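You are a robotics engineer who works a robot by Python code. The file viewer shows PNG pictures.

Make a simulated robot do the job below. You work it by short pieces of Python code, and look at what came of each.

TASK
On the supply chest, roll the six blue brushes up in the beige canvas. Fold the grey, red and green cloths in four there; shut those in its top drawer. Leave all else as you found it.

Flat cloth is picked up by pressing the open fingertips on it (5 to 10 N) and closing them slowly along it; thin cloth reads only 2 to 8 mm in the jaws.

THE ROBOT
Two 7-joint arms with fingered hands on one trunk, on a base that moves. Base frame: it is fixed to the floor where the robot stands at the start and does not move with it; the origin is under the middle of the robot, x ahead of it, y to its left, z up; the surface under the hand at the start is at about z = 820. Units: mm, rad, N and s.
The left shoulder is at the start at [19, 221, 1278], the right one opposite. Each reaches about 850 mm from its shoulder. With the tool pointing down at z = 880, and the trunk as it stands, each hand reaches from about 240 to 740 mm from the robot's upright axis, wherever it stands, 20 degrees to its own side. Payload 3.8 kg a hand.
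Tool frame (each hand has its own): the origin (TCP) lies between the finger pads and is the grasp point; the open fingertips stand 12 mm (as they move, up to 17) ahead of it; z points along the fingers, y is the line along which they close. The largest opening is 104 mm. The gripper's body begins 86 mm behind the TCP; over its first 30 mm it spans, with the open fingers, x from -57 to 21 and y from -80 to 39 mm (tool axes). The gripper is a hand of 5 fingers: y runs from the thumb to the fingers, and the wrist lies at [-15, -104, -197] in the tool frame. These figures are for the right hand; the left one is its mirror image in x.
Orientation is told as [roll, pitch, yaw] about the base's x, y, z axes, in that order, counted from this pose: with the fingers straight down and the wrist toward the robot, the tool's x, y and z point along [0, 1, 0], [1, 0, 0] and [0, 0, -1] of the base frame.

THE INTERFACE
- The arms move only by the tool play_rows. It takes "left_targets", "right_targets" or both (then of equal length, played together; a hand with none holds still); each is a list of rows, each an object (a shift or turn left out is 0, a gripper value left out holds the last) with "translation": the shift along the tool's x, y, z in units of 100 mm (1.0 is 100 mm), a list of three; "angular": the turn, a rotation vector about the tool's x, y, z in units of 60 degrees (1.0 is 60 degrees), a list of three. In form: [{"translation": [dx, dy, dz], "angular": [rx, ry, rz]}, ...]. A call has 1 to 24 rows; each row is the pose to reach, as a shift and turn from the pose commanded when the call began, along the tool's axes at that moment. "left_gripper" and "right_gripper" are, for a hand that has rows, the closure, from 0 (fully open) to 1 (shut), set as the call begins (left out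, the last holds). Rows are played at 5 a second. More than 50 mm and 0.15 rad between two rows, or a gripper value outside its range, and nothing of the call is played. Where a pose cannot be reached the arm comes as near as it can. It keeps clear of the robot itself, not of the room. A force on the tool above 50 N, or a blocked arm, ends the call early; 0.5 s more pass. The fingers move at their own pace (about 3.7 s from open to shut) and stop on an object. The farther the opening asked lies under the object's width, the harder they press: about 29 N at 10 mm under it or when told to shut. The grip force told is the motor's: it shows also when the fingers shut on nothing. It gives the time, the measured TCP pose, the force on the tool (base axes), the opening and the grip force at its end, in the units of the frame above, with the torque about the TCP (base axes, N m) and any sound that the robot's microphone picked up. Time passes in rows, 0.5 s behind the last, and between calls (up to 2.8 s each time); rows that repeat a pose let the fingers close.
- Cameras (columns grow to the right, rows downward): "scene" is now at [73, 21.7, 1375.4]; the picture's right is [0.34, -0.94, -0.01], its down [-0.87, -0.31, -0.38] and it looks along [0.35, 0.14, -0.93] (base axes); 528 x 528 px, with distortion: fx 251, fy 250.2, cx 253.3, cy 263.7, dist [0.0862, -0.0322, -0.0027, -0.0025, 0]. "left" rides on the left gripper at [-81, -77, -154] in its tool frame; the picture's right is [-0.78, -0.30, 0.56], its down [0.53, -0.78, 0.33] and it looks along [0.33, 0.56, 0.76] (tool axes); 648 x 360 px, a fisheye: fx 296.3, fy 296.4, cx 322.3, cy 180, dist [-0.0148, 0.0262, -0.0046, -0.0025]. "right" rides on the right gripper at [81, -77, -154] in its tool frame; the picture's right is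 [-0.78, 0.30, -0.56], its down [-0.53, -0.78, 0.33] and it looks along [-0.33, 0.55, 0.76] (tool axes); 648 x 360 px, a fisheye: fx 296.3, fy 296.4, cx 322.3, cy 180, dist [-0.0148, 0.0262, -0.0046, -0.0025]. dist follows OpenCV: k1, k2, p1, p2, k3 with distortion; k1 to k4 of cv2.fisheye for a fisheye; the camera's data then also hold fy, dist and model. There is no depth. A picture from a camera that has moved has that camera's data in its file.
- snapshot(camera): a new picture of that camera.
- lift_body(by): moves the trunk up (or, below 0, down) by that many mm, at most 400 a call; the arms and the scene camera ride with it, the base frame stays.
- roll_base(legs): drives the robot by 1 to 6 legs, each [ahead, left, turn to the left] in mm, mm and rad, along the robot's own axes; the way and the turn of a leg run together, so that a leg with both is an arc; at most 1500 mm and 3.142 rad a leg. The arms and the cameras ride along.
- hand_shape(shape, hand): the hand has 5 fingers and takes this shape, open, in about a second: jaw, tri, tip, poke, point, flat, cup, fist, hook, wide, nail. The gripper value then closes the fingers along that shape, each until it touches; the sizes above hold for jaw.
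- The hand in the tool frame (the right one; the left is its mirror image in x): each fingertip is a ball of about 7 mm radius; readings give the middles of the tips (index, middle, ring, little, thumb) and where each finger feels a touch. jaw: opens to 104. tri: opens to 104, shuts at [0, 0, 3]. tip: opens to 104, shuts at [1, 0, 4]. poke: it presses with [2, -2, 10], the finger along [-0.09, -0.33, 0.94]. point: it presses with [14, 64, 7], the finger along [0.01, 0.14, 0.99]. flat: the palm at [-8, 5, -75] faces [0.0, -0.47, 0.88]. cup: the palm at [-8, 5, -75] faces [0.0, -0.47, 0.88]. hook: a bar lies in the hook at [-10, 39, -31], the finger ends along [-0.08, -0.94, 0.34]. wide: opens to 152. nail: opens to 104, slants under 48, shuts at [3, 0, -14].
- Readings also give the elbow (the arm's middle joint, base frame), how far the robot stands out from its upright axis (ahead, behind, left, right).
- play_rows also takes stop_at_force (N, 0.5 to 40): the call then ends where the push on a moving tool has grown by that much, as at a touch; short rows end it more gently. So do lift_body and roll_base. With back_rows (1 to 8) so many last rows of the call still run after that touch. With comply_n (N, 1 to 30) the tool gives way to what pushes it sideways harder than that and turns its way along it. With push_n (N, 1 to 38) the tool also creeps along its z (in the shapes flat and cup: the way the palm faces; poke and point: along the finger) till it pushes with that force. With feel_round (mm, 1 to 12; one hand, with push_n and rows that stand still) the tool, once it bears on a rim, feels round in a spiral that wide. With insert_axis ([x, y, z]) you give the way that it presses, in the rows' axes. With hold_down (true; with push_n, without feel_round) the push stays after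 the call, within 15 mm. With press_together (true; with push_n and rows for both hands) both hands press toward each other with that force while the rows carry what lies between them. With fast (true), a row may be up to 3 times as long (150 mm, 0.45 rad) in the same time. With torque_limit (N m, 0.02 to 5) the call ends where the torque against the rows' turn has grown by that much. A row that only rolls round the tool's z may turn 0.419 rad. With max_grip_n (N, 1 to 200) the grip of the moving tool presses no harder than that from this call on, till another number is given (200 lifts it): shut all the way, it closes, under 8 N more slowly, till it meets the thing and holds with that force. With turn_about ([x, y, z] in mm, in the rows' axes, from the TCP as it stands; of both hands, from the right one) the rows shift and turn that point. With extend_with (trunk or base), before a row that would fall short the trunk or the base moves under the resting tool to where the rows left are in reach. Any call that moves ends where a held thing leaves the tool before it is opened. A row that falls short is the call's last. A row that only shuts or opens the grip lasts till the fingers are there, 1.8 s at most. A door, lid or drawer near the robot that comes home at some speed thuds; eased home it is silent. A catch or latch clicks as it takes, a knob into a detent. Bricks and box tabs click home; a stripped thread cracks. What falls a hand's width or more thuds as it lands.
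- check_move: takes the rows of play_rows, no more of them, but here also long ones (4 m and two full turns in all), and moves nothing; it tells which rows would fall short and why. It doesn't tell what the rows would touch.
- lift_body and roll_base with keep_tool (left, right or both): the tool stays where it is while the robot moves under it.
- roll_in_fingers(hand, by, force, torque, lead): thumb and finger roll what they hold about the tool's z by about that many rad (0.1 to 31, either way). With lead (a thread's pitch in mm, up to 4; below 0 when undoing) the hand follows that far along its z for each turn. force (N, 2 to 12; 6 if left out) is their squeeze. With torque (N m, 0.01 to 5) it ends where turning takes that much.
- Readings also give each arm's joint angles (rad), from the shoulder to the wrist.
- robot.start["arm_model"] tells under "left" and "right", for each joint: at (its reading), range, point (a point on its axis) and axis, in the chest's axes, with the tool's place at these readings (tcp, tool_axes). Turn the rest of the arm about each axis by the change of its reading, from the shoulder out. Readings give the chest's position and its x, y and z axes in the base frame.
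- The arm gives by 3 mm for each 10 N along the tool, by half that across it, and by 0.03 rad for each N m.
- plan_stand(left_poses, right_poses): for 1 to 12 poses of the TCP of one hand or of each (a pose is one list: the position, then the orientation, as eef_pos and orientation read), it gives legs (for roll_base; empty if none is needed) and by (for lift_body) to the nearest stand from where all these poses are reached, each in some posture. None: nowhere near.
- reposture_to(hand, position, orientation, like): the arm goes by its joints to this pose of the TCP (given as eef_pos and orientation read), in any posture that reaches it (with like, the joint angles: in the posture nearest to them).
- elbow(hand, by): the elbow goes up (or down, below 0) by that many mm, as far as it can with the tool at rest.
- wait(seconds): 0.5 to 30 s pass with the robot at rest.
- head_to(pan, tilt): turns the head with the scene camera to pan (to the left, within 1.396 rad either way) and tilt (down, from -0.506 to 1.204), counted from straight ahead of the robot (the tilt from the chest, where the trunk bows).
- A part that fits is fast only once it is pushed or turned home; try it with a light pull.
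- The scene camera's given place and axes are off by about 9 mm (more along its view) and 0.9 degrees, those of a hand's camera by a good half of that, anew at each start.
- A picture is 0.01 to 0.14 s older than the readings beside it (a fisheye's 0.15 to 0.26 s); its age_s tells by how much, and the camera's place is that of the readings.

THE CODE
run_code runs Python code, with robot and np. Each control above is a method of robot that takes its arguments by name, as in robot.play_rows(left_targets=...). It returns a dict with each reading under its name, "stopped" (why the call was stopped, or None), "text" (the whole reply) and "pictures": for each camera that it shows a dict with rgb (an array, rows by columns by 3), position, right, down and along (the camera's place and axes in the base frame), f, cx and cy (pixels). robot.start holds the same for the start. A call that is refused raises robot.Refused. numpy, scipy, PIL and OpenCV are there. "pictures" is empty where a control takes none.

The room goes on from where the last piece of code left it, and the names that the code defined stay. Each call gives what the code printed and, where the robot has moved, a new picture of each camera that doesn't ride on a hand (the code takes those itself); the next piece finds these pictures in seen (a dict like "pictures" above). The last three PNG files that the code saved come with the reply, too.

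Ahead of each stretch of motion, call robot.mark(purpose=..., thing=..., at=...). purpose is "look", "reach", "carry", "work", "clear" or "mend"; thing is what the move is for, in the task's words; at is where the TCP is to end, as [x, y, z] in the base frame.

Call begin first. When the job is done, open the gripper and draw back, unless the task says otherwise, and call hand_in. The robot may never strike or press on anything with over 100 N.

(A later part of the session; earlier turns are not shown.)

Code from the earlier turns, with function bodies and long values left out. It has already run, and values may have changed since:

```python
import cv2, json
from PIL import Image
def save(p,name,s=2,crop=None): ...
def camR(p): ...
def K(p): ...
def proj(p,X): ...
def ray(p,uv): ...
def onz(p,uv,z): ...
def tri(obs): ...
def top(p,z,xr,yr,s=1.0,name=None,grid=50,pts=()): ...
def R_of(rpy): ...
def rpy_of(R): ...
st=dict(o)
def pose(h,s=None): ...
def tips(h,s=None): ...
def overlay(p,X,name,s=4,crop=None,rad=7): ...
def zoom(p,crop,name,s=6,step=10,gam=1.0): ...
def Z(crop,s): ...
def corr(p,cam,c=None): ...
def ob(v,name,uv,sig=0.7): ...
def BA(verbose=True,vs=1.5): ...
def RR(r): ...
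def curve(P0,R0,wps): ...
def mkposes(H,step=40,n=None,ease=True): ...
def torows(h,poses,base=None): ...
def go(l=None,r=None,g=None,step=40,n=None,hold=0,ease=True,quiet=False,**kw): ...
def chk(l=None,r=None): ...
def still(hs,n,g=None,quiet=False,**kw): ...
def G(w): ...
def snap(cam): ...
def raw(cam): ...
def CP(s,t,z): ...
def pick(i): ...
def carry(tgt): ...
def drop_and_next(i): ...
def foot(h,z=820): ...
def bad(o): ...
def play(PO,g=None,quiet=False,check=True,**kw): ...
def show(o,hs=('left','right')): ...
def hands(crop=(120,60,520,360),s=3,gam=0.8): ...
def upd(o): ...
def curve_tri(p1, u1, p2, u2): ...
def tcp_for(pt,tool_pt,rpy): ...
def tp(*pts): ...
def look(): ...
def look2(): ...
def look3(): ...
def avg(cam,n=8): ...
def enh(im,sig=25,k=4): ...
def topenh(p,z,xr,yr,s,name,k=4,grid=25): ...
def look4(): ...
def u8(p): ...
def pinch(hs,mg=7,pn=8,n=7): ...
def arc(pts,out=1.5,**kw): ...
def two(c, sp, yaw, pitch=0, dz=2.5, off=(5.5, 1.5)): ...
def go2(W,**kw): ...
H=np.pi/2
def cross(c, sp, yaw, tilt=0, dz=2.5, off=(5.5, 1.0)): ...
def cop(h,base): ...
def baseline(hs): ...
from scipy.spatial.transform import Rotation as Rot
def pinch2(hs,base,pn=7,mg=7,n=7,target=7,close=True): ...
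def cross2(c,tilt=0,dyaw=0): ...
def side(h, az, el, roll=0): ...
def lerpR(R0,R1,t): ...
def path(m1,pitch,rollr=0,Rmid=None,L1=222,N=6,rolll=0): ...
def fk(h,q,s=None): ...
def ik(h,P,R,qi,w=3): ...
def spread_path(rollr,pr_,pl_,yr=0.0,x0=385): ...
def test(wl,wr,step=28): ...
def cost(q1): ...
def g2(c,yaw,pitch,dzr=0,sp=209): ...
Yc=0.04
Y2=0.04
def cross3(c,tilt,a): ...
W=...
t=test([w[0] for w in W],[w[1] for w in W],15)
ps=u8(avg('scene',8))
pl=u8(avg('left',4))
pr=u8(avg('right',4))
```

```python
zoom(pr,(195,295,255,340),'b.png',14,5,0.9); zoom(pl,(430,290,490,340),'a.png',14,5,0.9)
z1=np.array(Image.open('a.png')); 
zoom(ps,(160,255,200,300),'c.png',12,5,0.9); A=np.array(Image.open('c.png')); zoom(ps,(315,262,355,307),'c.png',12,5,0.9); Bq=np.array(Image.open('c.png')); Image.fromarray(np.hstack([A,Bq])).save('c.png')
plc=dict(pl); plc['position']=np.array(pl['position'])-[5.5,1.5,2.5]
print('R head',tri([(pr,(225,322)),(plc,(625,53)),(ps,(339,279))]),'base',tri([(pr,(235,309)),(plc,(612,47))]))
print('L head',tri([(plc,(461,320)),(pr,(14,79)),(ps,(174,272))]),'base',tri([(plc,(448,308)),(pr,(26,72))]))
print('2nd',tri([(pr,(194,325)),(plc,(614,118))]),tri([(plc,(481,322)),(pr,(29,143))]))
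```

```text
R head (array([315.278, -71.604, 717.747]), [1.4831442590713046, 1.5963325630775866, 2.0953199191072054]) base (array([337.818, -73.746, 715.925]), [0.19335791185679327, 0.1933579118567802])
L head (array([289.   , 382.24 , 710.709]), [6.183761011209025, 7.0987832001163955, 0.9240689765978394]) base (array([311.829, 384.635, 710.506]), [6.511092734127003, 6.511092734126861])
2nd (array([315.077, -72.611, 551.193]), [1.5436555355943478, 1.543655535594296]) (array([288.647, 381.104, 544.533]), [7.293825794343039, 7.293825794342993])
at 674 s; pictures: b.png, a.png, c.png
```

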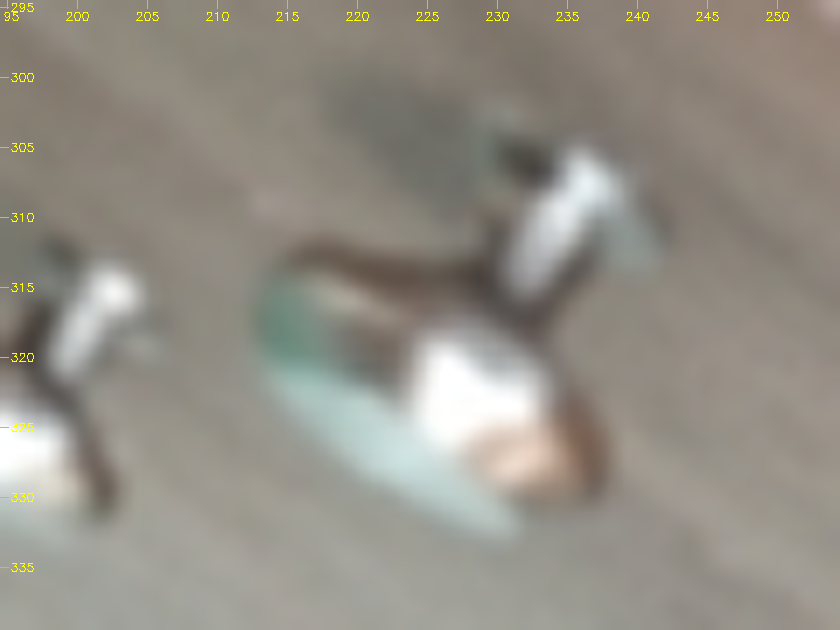

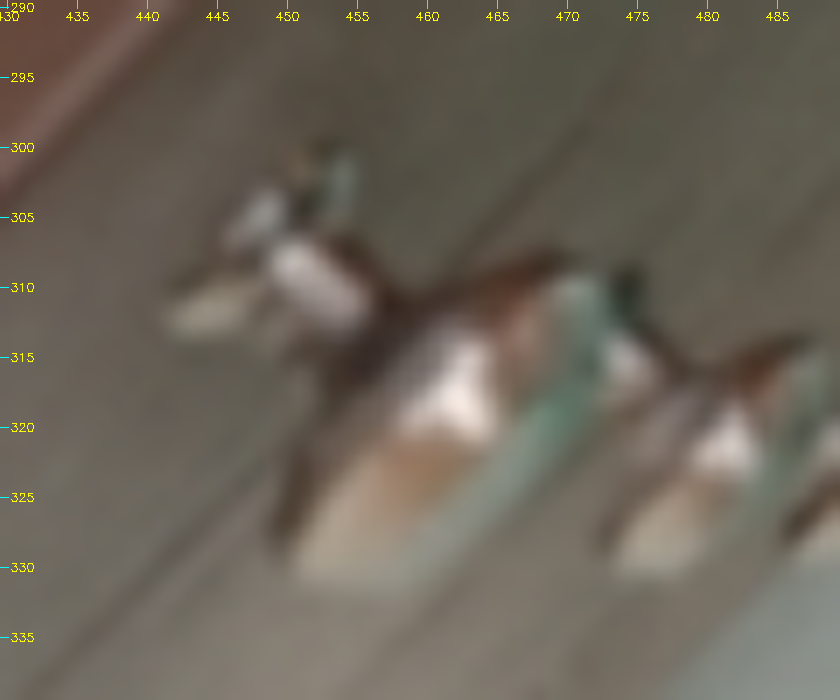

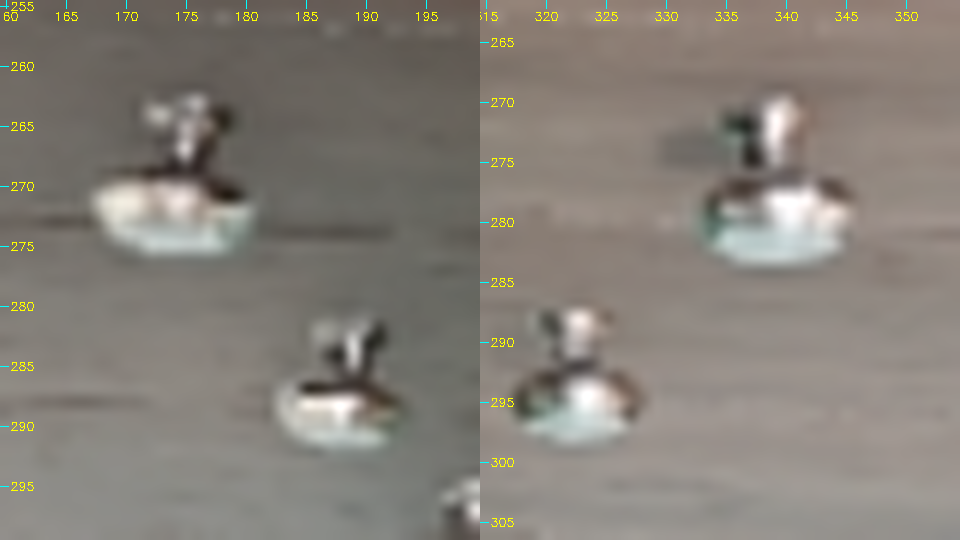

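```python
def camat(h,P,rpy,tmpl):
    R=R_of(rpy); P0_,R0_=pose(h); c=dict(tmpl)
    c['position']=np.array(P)+R@(R0_.T@(np.array(tmpl['position'])-P0_))
    for k in ('right','down','along'): c[k]=R@(R0_.T@np.array(tmpl[k]))
    return c
def rayof(c,uv):
    a=onz(c,uv,0)[0]; d=a-np.array(c['position']); return np.array(c['position']),d/np.linalg.norm(d)
def ony(c,uv,y):
    o_,d=rayof(c,uv); return o_+d*(y-o_[1])/d[1]
c453=camat('left',[440.8,433.9,1001],[0.003,0.003,-1.202],pl)
for hw in (110,130,150):
    print(hw,[np.round(ony(c453,uv,139+hw)) for uv in ((590,168),(612,172),(648,140))],[np.round(ony(c453,uv,139-hw)) for uv in ((548,76),(590,30),(575,2))],[np.round(ony(c453,uv,139+hw)) for uv in ((610,45),(640,100))])
print(np.round(onz(c453,(577,197),290)))
```

```text
110 [array([ 52., 249., 376.]), array([-52., 249., 278.]), array([-101.,  249.,  467.])] [array([108.,  29., 494.]), array([ -2.,  29., 626.]), array([ 45.,  29., 719.])] [array([129., 249., 849.]), array([ 17., 249., 682.])]
130 [array([ 77., 269., 444.]), array([-18., 269., 355.]), array([-62., 269., 527.])] [array([ 97.,   9., 465.]), array([-18.,   9., 603.]), array([ 32.,   9., 700.])] [array([148., 269., 876.]), array([ 45., 269., 723.])]
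150 [array([102., 289., 512.]), array([ 17., 289., 432.]), array([-23., 289., 587.])] [array([ 87., -11., 435.]), array([-33., -11., 579.]), array([ 19., -11., 680.])] [array([166., 289., 903.]), array([ 74., 289., 765.])]
[[ 86. 295. 290.]]
at 674 s; pictures: none, as the robot has not moved
```

```python
robot.mark(purpose='look',thing='floor behind the robot',at=[339,-40,935])
o=upd(robot.head_to(pan=1.39,tilt=0.75))
p1=u8(avg('scene',3)); im=p1['rgb'].copy()
for x in (-330,-500,-700,-1000):
    for y in range(-200,900,50):
        uv=proj(p1,np.array([[x,y,0.]]))[0]
        if np.all(np.isfinite(uv)) and 0<=uv[0]<528 and 0<=uv[1]<528: cv2.circle(im,(int(uv[0]),int(uv[1])),2,(255,0,0) if x==-500 else (0,0,255),-1)
Image.fromarray(cv2.resize(im,None,fx=2,fy=2,interpolation=cv2.INTER_CUBIC)).save('a.png')
```

```text
at 675 s; pictures: scene, a.png
```

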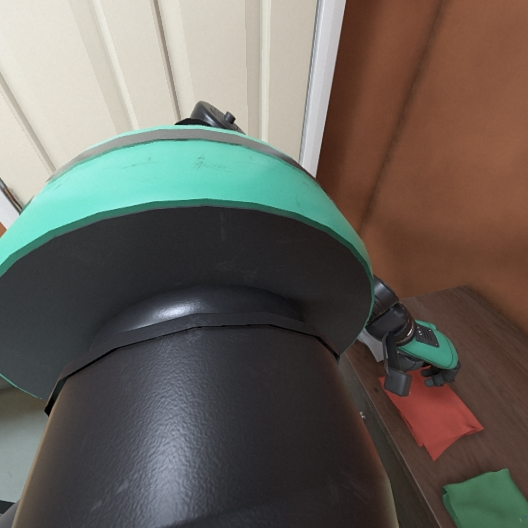

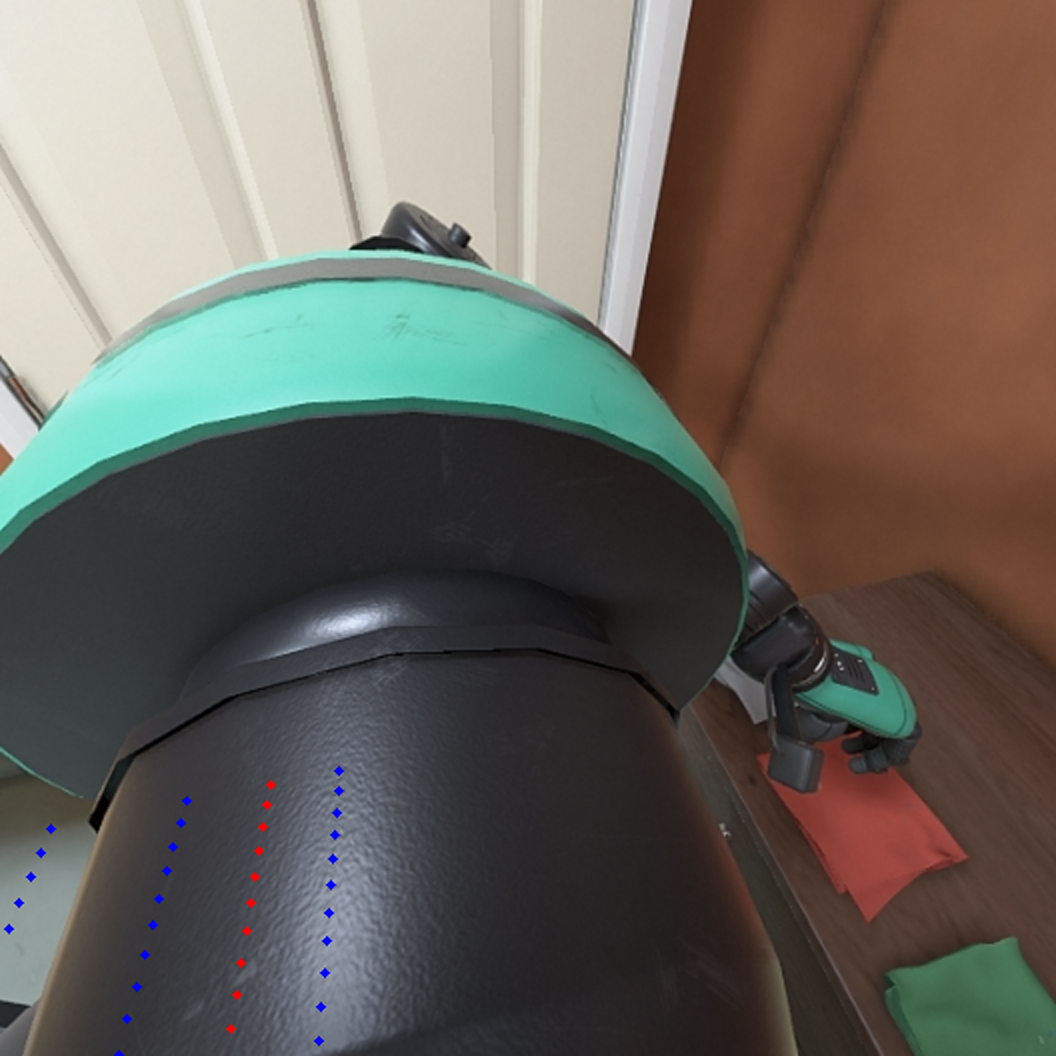

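```python
o=upd(robot.head_to(pan=0.1,tilt=1.15))
robot.mark(purpose='reach',thing='top drawer',at=[245,383,730])
o=upd(robot.roll_base(legs=[[-198,10,0]])); print(st['robot x, y, heading'],o['stopped'])
o=upd(robot.lift_body(by=-70)); show(o)
YD=0.057; ud=np.array([np.cos(YD),np.sin(YD),0]); KL=np.array([289+5.5,382+1.5,715+2.5])
RK=R_of([0,-1.25,YD])
print(test([(KL-RK[:,2]*50,RK),(KL,RK),(KL-ud*240,RK)],None,40))
o=go(l=[((200,386,800),[0,-0.75,-0.1]),(KL-RK[:,2]*50,RK)],step=30,g=G(50)); print(st['left_joint angles'],st['left_elbow'])
pl=u8(avg('left',4)); zoom(pl,(240,120,460,320),'a.png',5,10,0.8)
ps=u8(avg('scene',4)); zoom(ps,(130,150,260,260),'b.png',8,10,0.9)
```

```text
[-199.1, 150.3, 0.001] None
t 680.8 stopped: None
  left [154.7, 388.8, 866.5] [0.002, -0.152, -0.304] F [0.1, 0.0, -0.2] w 22.5 ff 0.1
  right [143.6, -29.8, 857.6] [0.003, -0.136, 0.293] F [0.1, -1.0, -0.7] w 23.1 ff 0.1
every row is in reach
t 684.3 stopped: None
  left [246.2, 380.7, 732.6] [0.002, -1.248, 0.054] F [0.5, 0.2, -0.8] w 49.4 ff 0.1
[0.185, 0.62, -1.133, 1.22, -1.808, -1.377, 2.585] [-128.0, 521.0, 953.1]
at 684 s; pictures: scene, a.png, b.png
```

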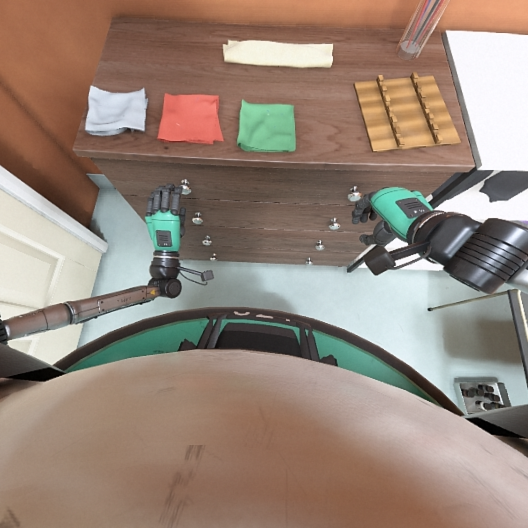

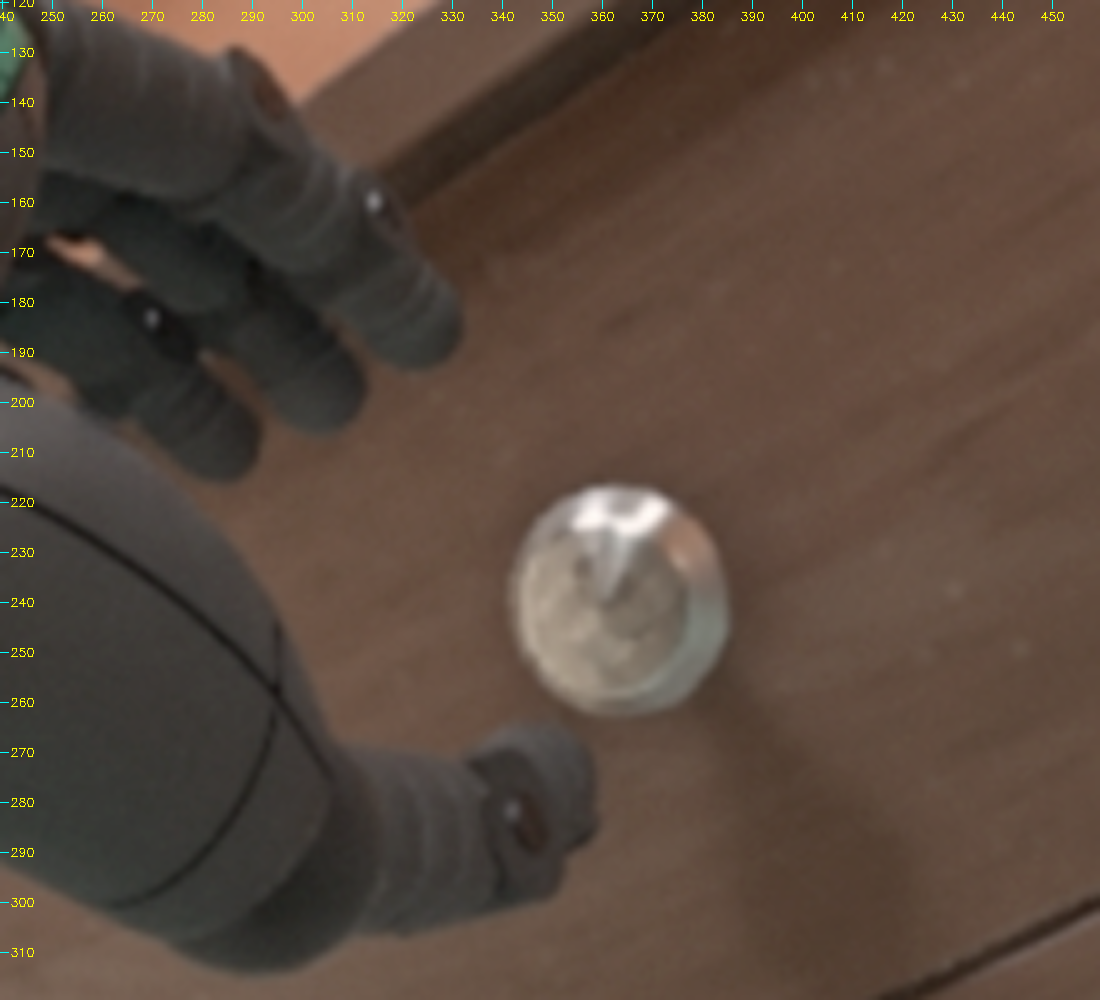

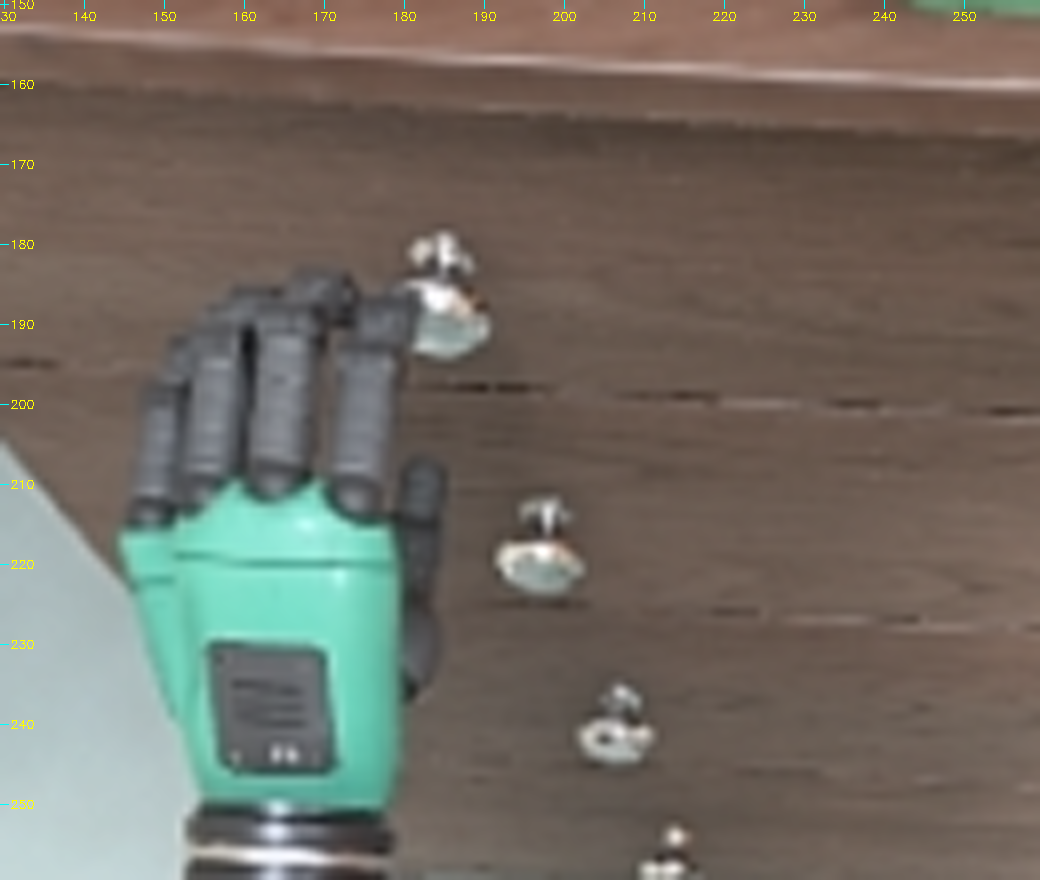

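```python
o_,d=rayof(pl,(363.5,239.5)); print(o_,d)
for x in (288,292,296,300): q=o_+d*(x-o_[0])/d[0]; print(np.round(q,1),'dia',round(np.linalg.norm(q-o_)*45.5/296,1))
print(tri([(pl,(363.5,239.5)),(ps,(185,189.5))]))
T=tips('left'); print(T[4]); o2,d2=rayof(ps,(182.5,209.5)); print('thumb seen',o2+d2*(T[4,2]-o2[2])/d2[2])
o2,d2=rayof(ps,(185,189.5)); print([np.round(o2+d2*(z-o2[2])/d2[2],1) for z in (712,717,722)])
```

```text
[ 82.196 294.64  707.301] [-0.923 -0.383 -0.036]
[288.  380.1 715.2] dia 34.3
[292.  381.7 715.4] dia 34.9
[296.  383.4 715.6] dia 35.6
[300.  385.1 715.7] dia 36.3
(array([284.848, 378.267, 715.071]), [0.4686412131353919, 0.4686412131355043])
[238.498 380.19  700.068]
thumb seen [232.963 378.551 700.068]
[array([287.1, 379. , 712. ]), array([283.7, 377.1, 717. ]), array([280.3, 375.2, 722. ])]
at 684 s; pictures: none, as the robot has not moved
```

```python
KL=np.array([291,380.7,715.4]); Pg=KL-RK[:,2]*1.5-RK[:,0]*2.0
robot.mark(purpose='reach',thing='top drawer',at=[float(v) for v in np.round(Pg)])
o=go(l=[(Pg-RK[:,2]*15,RK),(Pg,RK)],step=12,stop_at_force=6)
pl=raw('left'); zoom(pl,(260,140,420,320),'a.png',5,10,0.8)
o=still(('left',),4,g=1,max_grip_n=25)
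print(st['left_fingertips'],{k:v for k,v in st.items() if 'touch' in k})
pl=raw('left'); zoom(pl,(260,140,420,320),'b.png',5,10,0.8)
```

```text
t 686.6 stopped: None
  left [290.7, 378.8, 716.0] [0.005, -1.255, 0.051] F [0.6, 0.3, -0.8] w 49.4 ff 0.0
t 688.7 stopped: None
  left [293.3, 378.7, 713.4] [0.005, -1.245, 0.049] F [7.4, -0.4, -0.8] w 23.0 ff 25.2
  * left_mean force [3.07, 0.12, -0.53]
  * left_touch [[-5.9, 17.8, -1.7], [10.5, 18.3, -2.2], None, None, [0.5, -14.7, 0.0]]
[[-6.4, 18.2, 3.5], [11.0, 18.1, 3.5], [26.6, 14.7, 0.5], [42.3, 15.7, -11.6], [-0.4, -17.7, 1.7]] {'left_touch': [[-5.9, 17.8, -1.7], [10.5, 18.3, -2.2], None, None, [0.5, -14.7, 0.0]]}
at 689 s; pictures: scene, a.png, b.png
```

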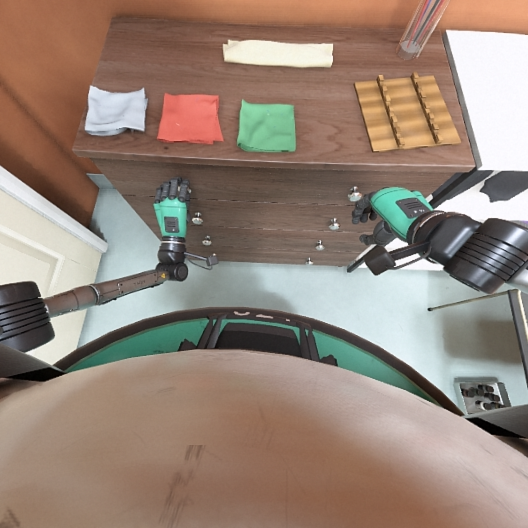

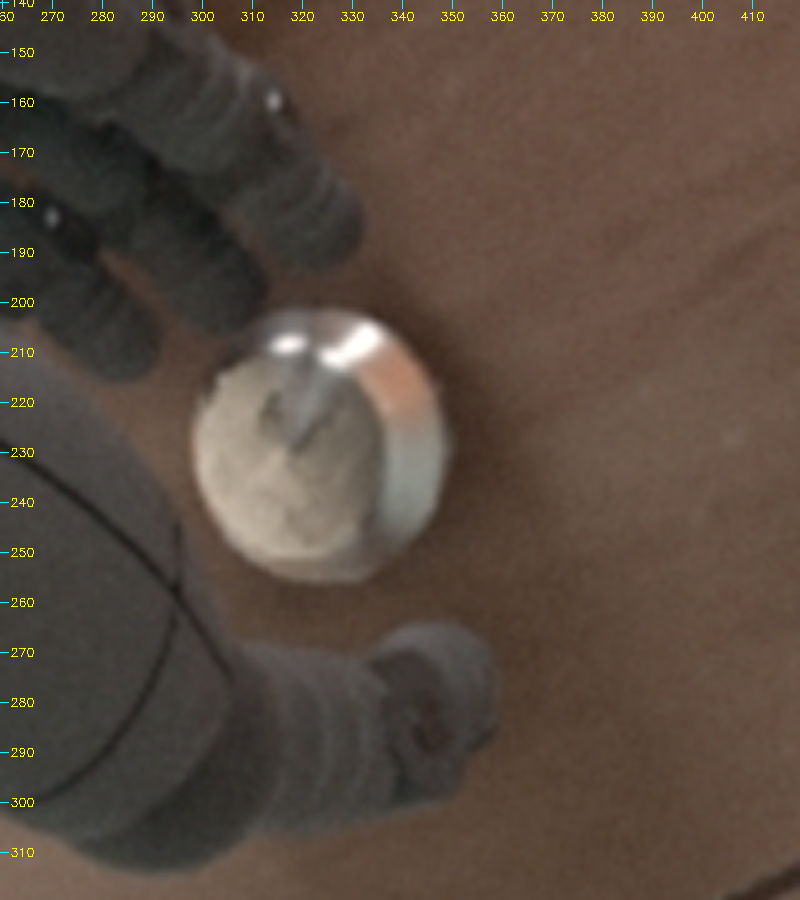

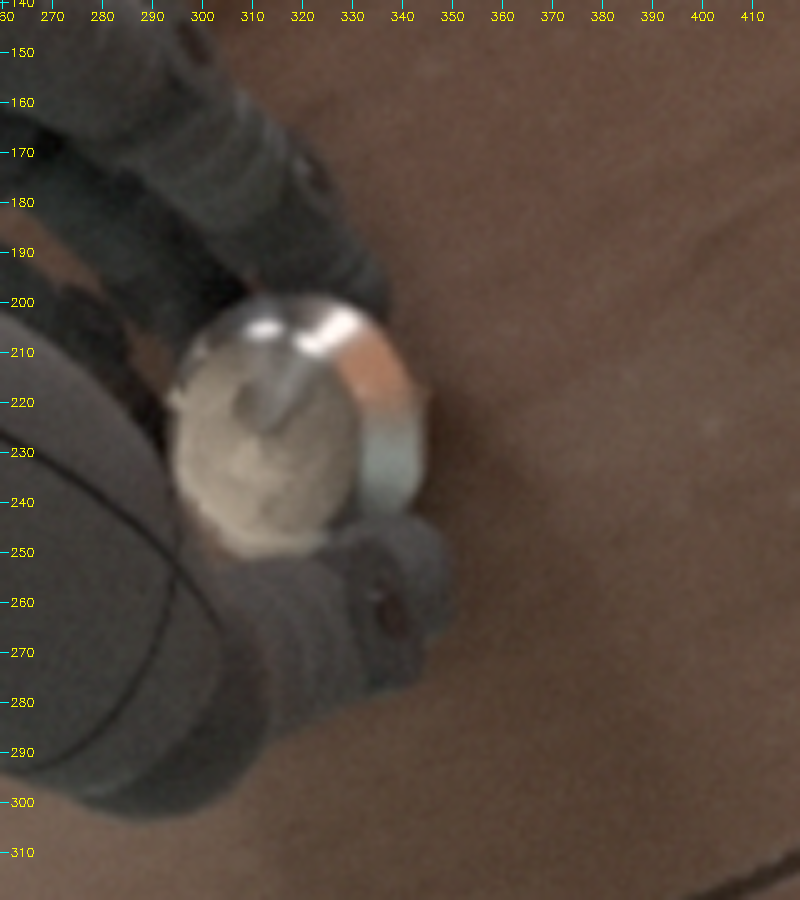

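```python
P0,R0=pose('left')
robot.mark(purpose='work',thing='top drawer',at=[float(v) for v in np.round(P0-ud*235)])
o=go(l=[(P0-ud*235,R0)],step=16,comply_n=10)
print(st['left_fingertips'],st['left_joint angles'])
ps=u8(avg('scene',4)); zoom(ps,(40,100,500,360),'b.png',2.5,20,0.8)
```

```text
t 692.9 stopped: None
  left [63.8, 362.8, 711.7] [0.009, -1.245, 0.05] F [16.1, -3.9, -0.6] w 22.4 ff 24.9
  * left_touch [[-5.7, 19.1, -1.0], [10.1, 18.6, -1.8], None, None, [-1.1, -14.3, -0.4]]
[[-7.0, 20.1, 4.0], [10.7, 19.1, 4.4], [26.6, 14.7, 0.5], [42.3, 15.7, -11.6], [-0.2, -18.0, 2.5]] [-0.12, 0.651, -1.227, 1.314, -1.927, -1.7, 2.517]
at 693 s; pictures: scene, b.png
```

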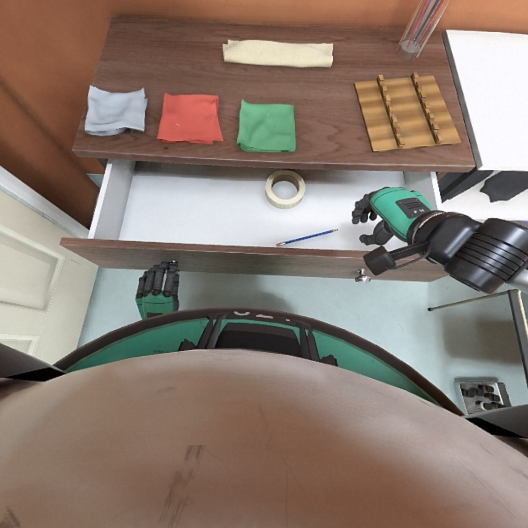

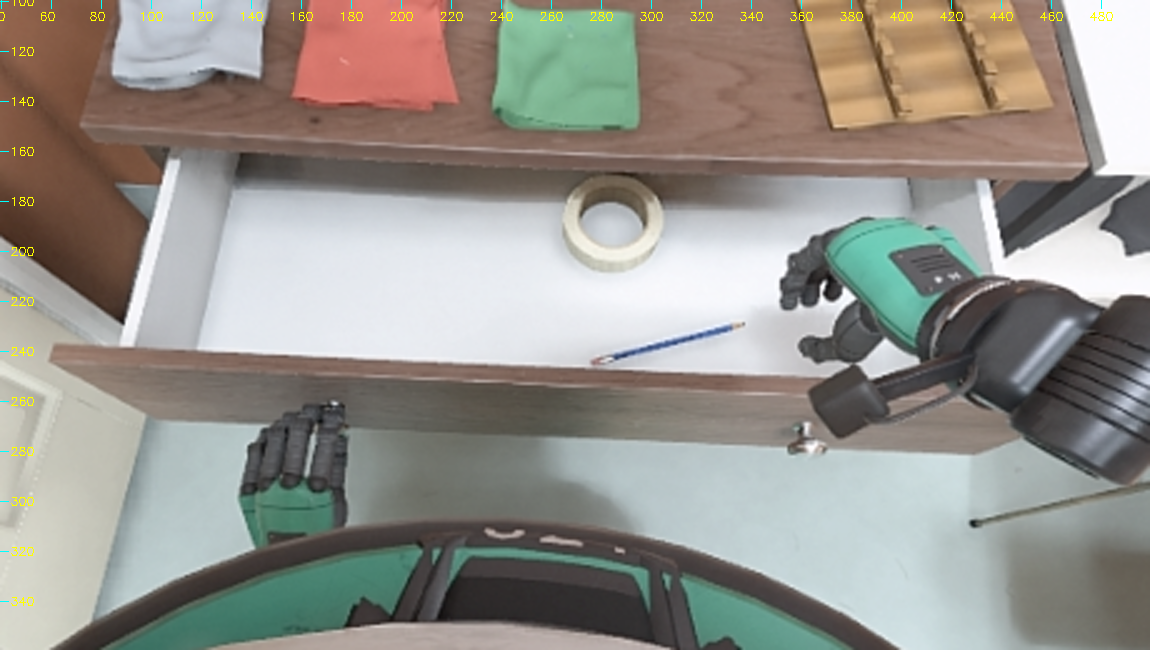

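```python
P0,R0=pose('left')
robot.mark(purpose='clear',thing='top drawer',at=[20,400,880])
o=go(l=[(P0,R0)],n=3,hold=1,g={'left':G(50)},quiet=True)
pr=u8(avg('right',4)); zoom(pr,(0,0,400,360),'a.png',3,20,0.9)
ps=u8(avg('scene',6)); zoom(ps,(250,155,360,260),'b.png',8,10,0.9)
print(st['left_force'],st['left_eef_pos'])
```

```text
[-4.8, -0.4, -2.8] [63.7, 362.2, 709.0]
at 696 s; pictures: scene, a.png, b.png
```

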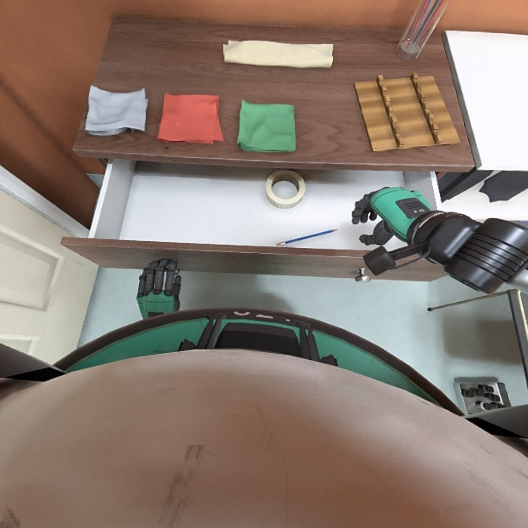

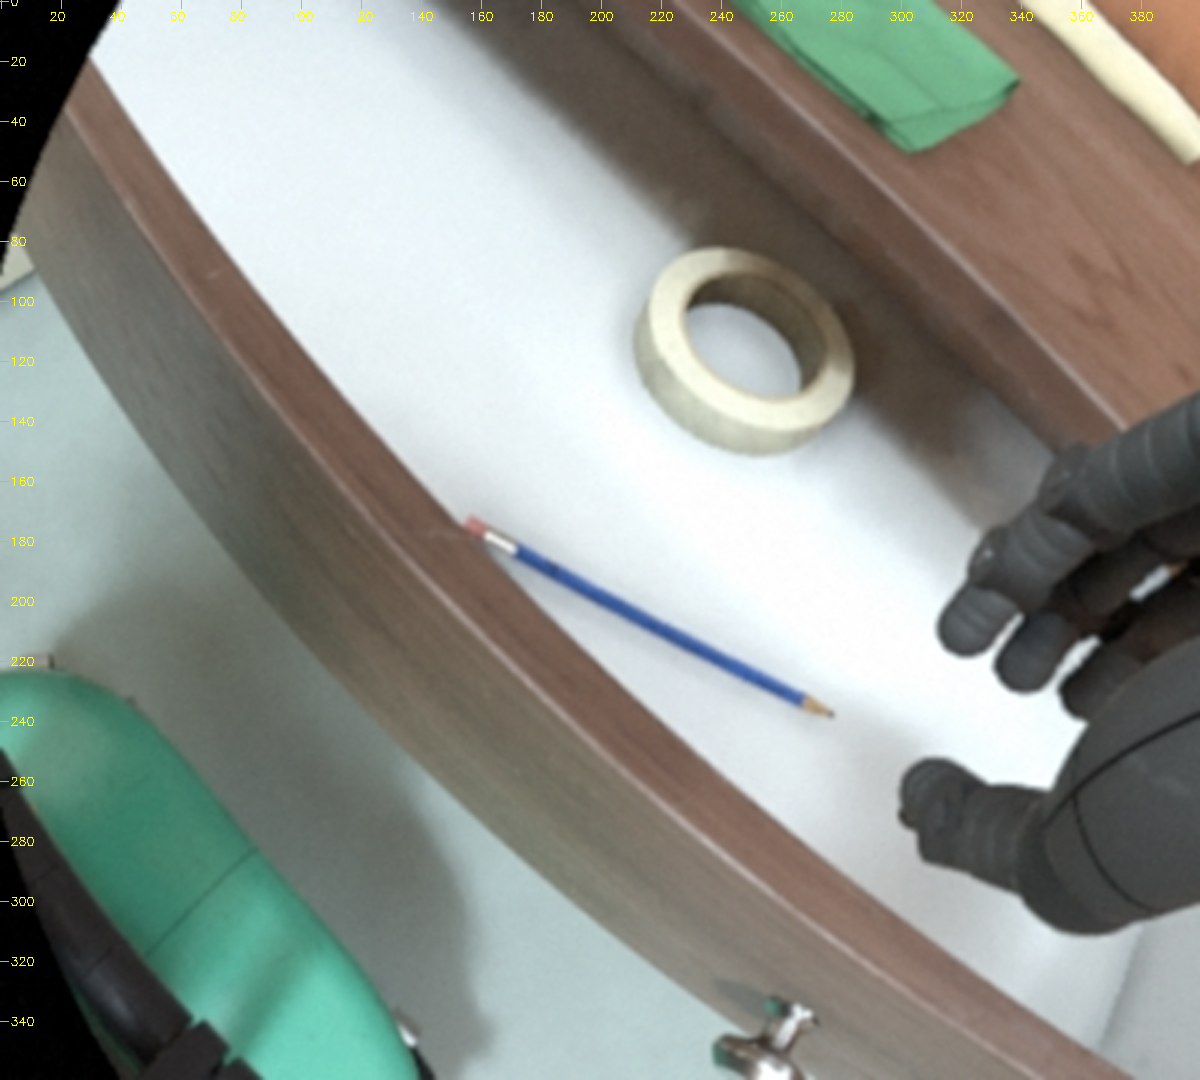

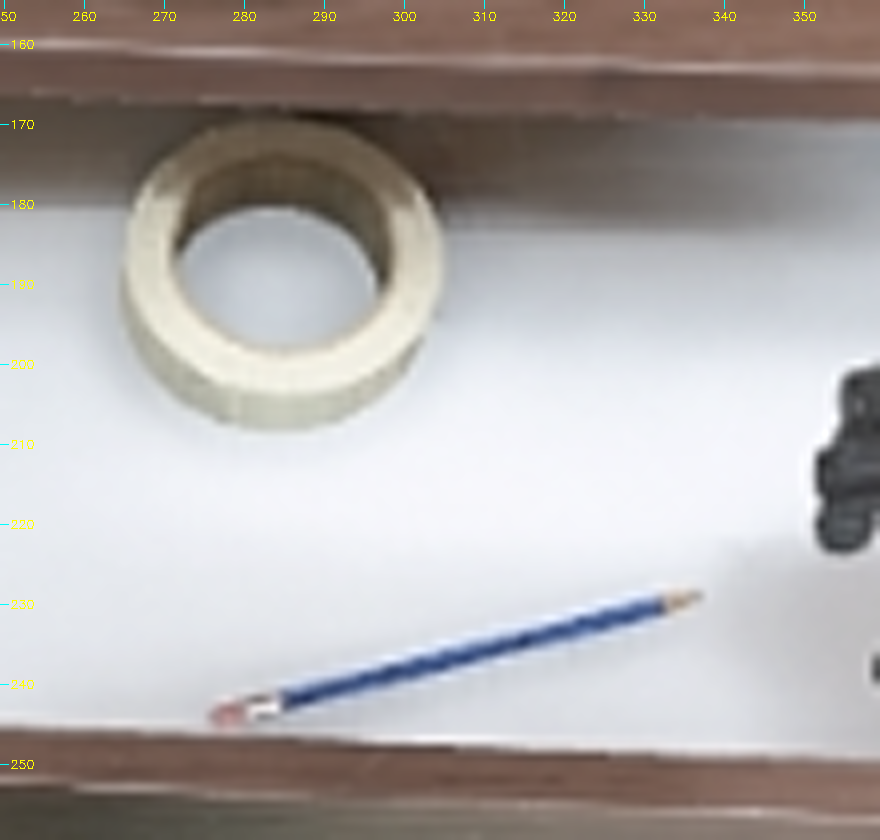

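```python
a=tri([(ps,(337,229)),(pr,(277.5,237.5))]); b=tri([(ps,(275.5,244)),(pr,(155,173))]); print(a,b)
ZF=(a[0][2]+b[0][2])/2-3.5; print('floor',ZF)
top(ps,ZF,(80,420),(-280,600),1.3,'b.png',grid=50)
for z in (790,800): print(z,'front top',[np.round(onz(ps,uv,z)[0]) for uv in ((61,238),(60,244),(250,245.5),(250,252.5))],'side',[np.round(onz(ps,uv,z-15)[0]) for uv in ((113,159),(93,237))])
print('knob',tri([(ps,(362,277)),(pr,(252,352))]))
P0,R0=pose('left')
wl=[(P0-ud*35+[0,0,6],R0),((10,385,790),[0,-0.9,-0.05]),((70,440,900),[0,-0.35,-0.5]),((190,470,935),[0,-0.1,-1.1])]
print(test(wl,None,30))
```

```text
(array([241.497, -44.669, 665.109]), [1.1470139144986906, 1.1470139144986435]) (array([177.557, 121.46 , 664.639]), [0.413080910380845, 0.4130809103808615])
floor 661.3739419227774
790 front top [array([ 81., 579., 790.]), array([ 68., 576., 790.]), array([111., 183., 790.]), array([ 95., 181., 790.])] side [array([307., 542., 775.]), array([ 97., 527., 775.])]
800 front top [array([ 78., 570., 800.]), array([ 64., 568., 800.]), array([107., 183., 800.]), array([ 91., 181., 800.])] side [array([299., 534., 785.]), array([ 94., 520., 785.])]
knob (array([ 87.484, -81.727, 726.354]), [0.3375243717187304, 0.33752437171873434])
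left hand would fall short: row 12, 13, 14, 15, 16, 17, 18, 19, 20, 21, 22, 23 (row 12: joint 4 at its end (1 is at the shoulder); short by 10.0 mm and 0.052 rad; another
at 696 s; pictures: scene, b.png
```

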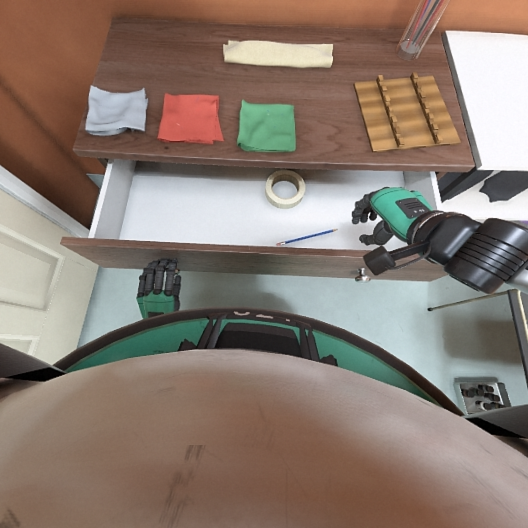

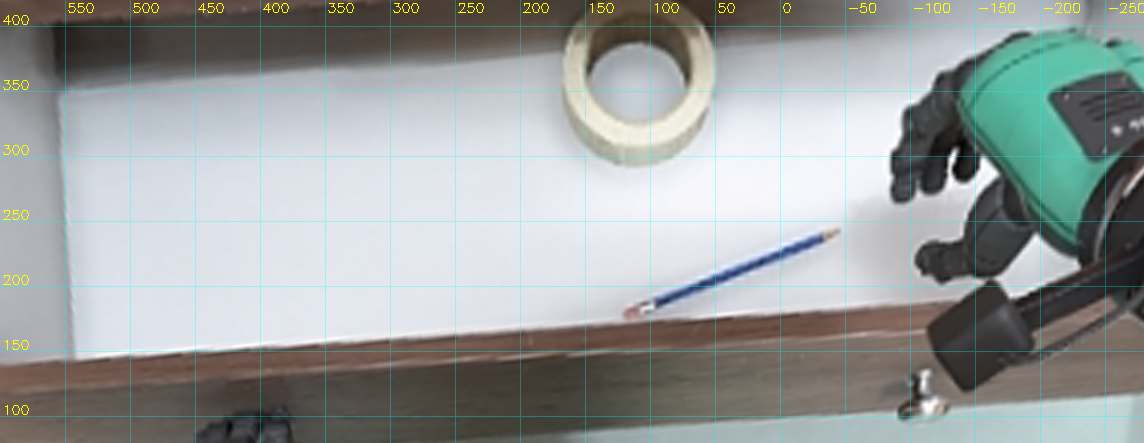

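```python
c1=[(P0-ud*35+[0,0,6],R0),((28,375,790),[0,-1.2,0.0]),((70,400,860),[0,-1.05,-0.1]),((190,440,900),[0,-0.6,-0.5]),((270,450,925),[0,-0.15,-1.2])]
c2_=[(P0-ud*35+[0,0,6],R0),((28,375,790),[0,-1.2,0.0]),((80,390,860),[0,-1.1,0]),((220,410,900),[0,-0.7,0]),((280,430,920),[0,-0.2,-0.4]),((290,450,925),[0,-0.1,-1.2])]
c3=[(P0-ud*35+[0,0,6],R0),((28,375,790),[0,-1.2,-0.2]),((60,390,860),[0,-1.05,-0.6]),((190,430,900),[0,-0.6,-1.1]),((270,450,925),[0,-0.15,-1.4])]
for c in (c1,c2_,c3): print(test(c,None,30))
```

```text
left hand would fall short: row 15, 16, 17, 18, 19, 20, 21, 22, 23, 24 (row 15: joint 7 at its end (1 is at the shoulder); short by 6.0 mm and 0.052 rad; another posture 
every row is in reach
left hand would fall short: row 15, 16, 17, 18, 19, 20, 21, 22, 23, 24 (row 15: joint 2, 7 at its end (1 is at the shoulder); short by 13.0 mm and 0.052 rad; another post
at 696 s; pictures: scene
```

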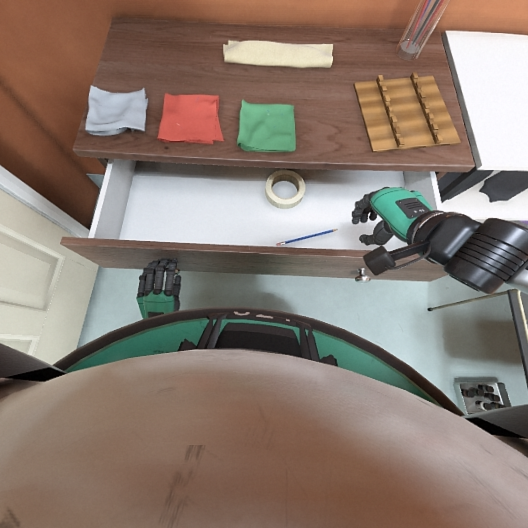

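```python
PR,RRt=pose('right'); Pe=np.array([120,-210,930.]); Re=R_of([0,-0.2,0.1])
wr=[(PR+(Pe-PR)*s+[0,0,10*np.sin(np.pi*s)],lerpR(RRt,Re,s)) for s in (0.05,0.2,0.45,0.75,0.92,1)]
robot.mark(purpose='reach',thing='grey cloth',at=[400,585,870])
o=go(l=c2_,r=wr,step=30,g={'left':G(28)}); print(st['left_joint angles'],st['left_elbow'])
o=upd(robot.roll_base(legs=[[59,130,0]])); print(st['robot x, y, heading'],o['stopped'],st['left_eef_pos'],st['left_elbow'])
pl=u8(avg('left',4)); zoom(pl,(260,60,560,330),'a.png',4,20,0.8); plA=pl
ps=u8(avg('scene',6)); top(ps,828,(310,510),(430,630),5,'c.png',grid=25)
```

```text
Traceback (most recent call last):
  File "code222", line 4, in <module>
    o=go(l=c2_,r=wr,step=30,g={'left':G(28)}); print(st['left_joint angles'],st['left_elbow'])
  File "code7", line 56, in go
    return play(PO,g,quiet,**kw)
  File "code20", line 9, in play
    if 'short' in t or 'out of' in t: raise RuntimeError('check: '+t)
                                      ^^^^^^^^^^^^^^^^^^^^^^^^^^^^^^^
RuntimeError: check: right hand would fall short: row 2, 3, 4, 5, 6, 7, 8, 9, 10, 11, 12, 13, 14, 15, 16, 17 (row 2: joint 4 at its end (1 is at the shoulder); short by 5.0 mm and 0.0 rad; the last pose is in reach with the trunk moved by 50.0 mm; with extend_with the robot looks for a place from which the rows are in reach)
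left fingertips at the last pose, as now bent (base frame): [[266.0, 411.0, 931.0], [269.0, 428.0, 932.0], [269.0, 445.0, 935.0], [267.0, 461.0, 947.0], [212.0, 426.0, 899.0]]
right fingertips at the last pose, as now bent (base frame): [[141.0, -170.0, 922.0], [144.0, -187.0, 922.0], [145.0, -203.0, 924.0], [148.0, -218.0, 938.0], [106.0, -181.0, 916.0]]
at 696 s; pictures: scene
```

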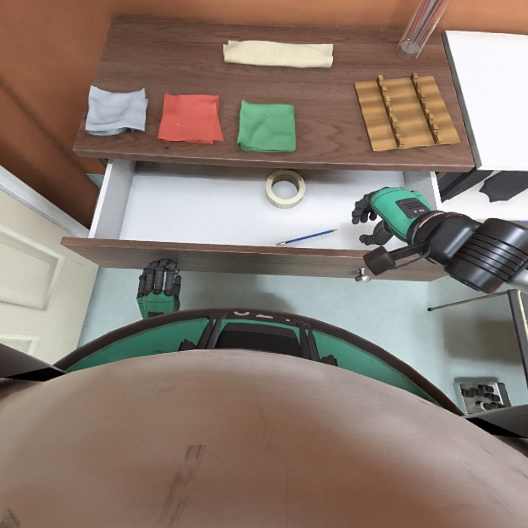

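```python
Pe=np.array([175,-240,895.]); Re=R_of([0,-0.05,0.29])
wr=[(PR+(Pe-PR)*np.array([min(1,2*s),s,s*s]),lerpR(RRt,Re,min(1,2*s))) for s in (0.05,0.2,0.45,0.75,0.92,1)]
t=test(c2_,wr,30); print(t)
if 'every' in t:
    o=go(l=c2_,r=wr,step=30,g={'left':G(28)}); print(st['left_joint angles'],st['left_elbow'])
    o=upd(robot.roll_base(legs=[[59,130,0]])); print(st['robot x, y, heading'],o['stopped'],st['left_eef_pos'],st['left_elbow'])
    pl=u8(avg('left',4)); zoom(pl,(260,60,560,330),'a.png',4,20,0.8); plA=pl
    ps=u8(avg('scene',6)); top(ps,828,(310,510),(430,630),5,'c.png',grid=25)
```

```text
every row is in reach
t 704.3 stopped: None
  left [277.6, 453.3, 934.2] [0.016, -0.112, -1.201] F [0.3, 0.4, -0.6] w 30.4 ff 0.0
  right [175.1, -239.5, 893.5] [0.0, -0.047, 0.29] F [0.7, -0.5, -0.6] w 23.1 ff 0.1
[0.557, 1.129, -0.435, 1.66, 1.806, -1.229, -1.019] [-79.8, 632.9, 1095.0]
[-141.6, 280.4, -0.001] None [334.0, 580.4, 935.6] [-23.1, 761.7, 1095.0]
at 706 s; pictures: scene, a.png, c.png
```

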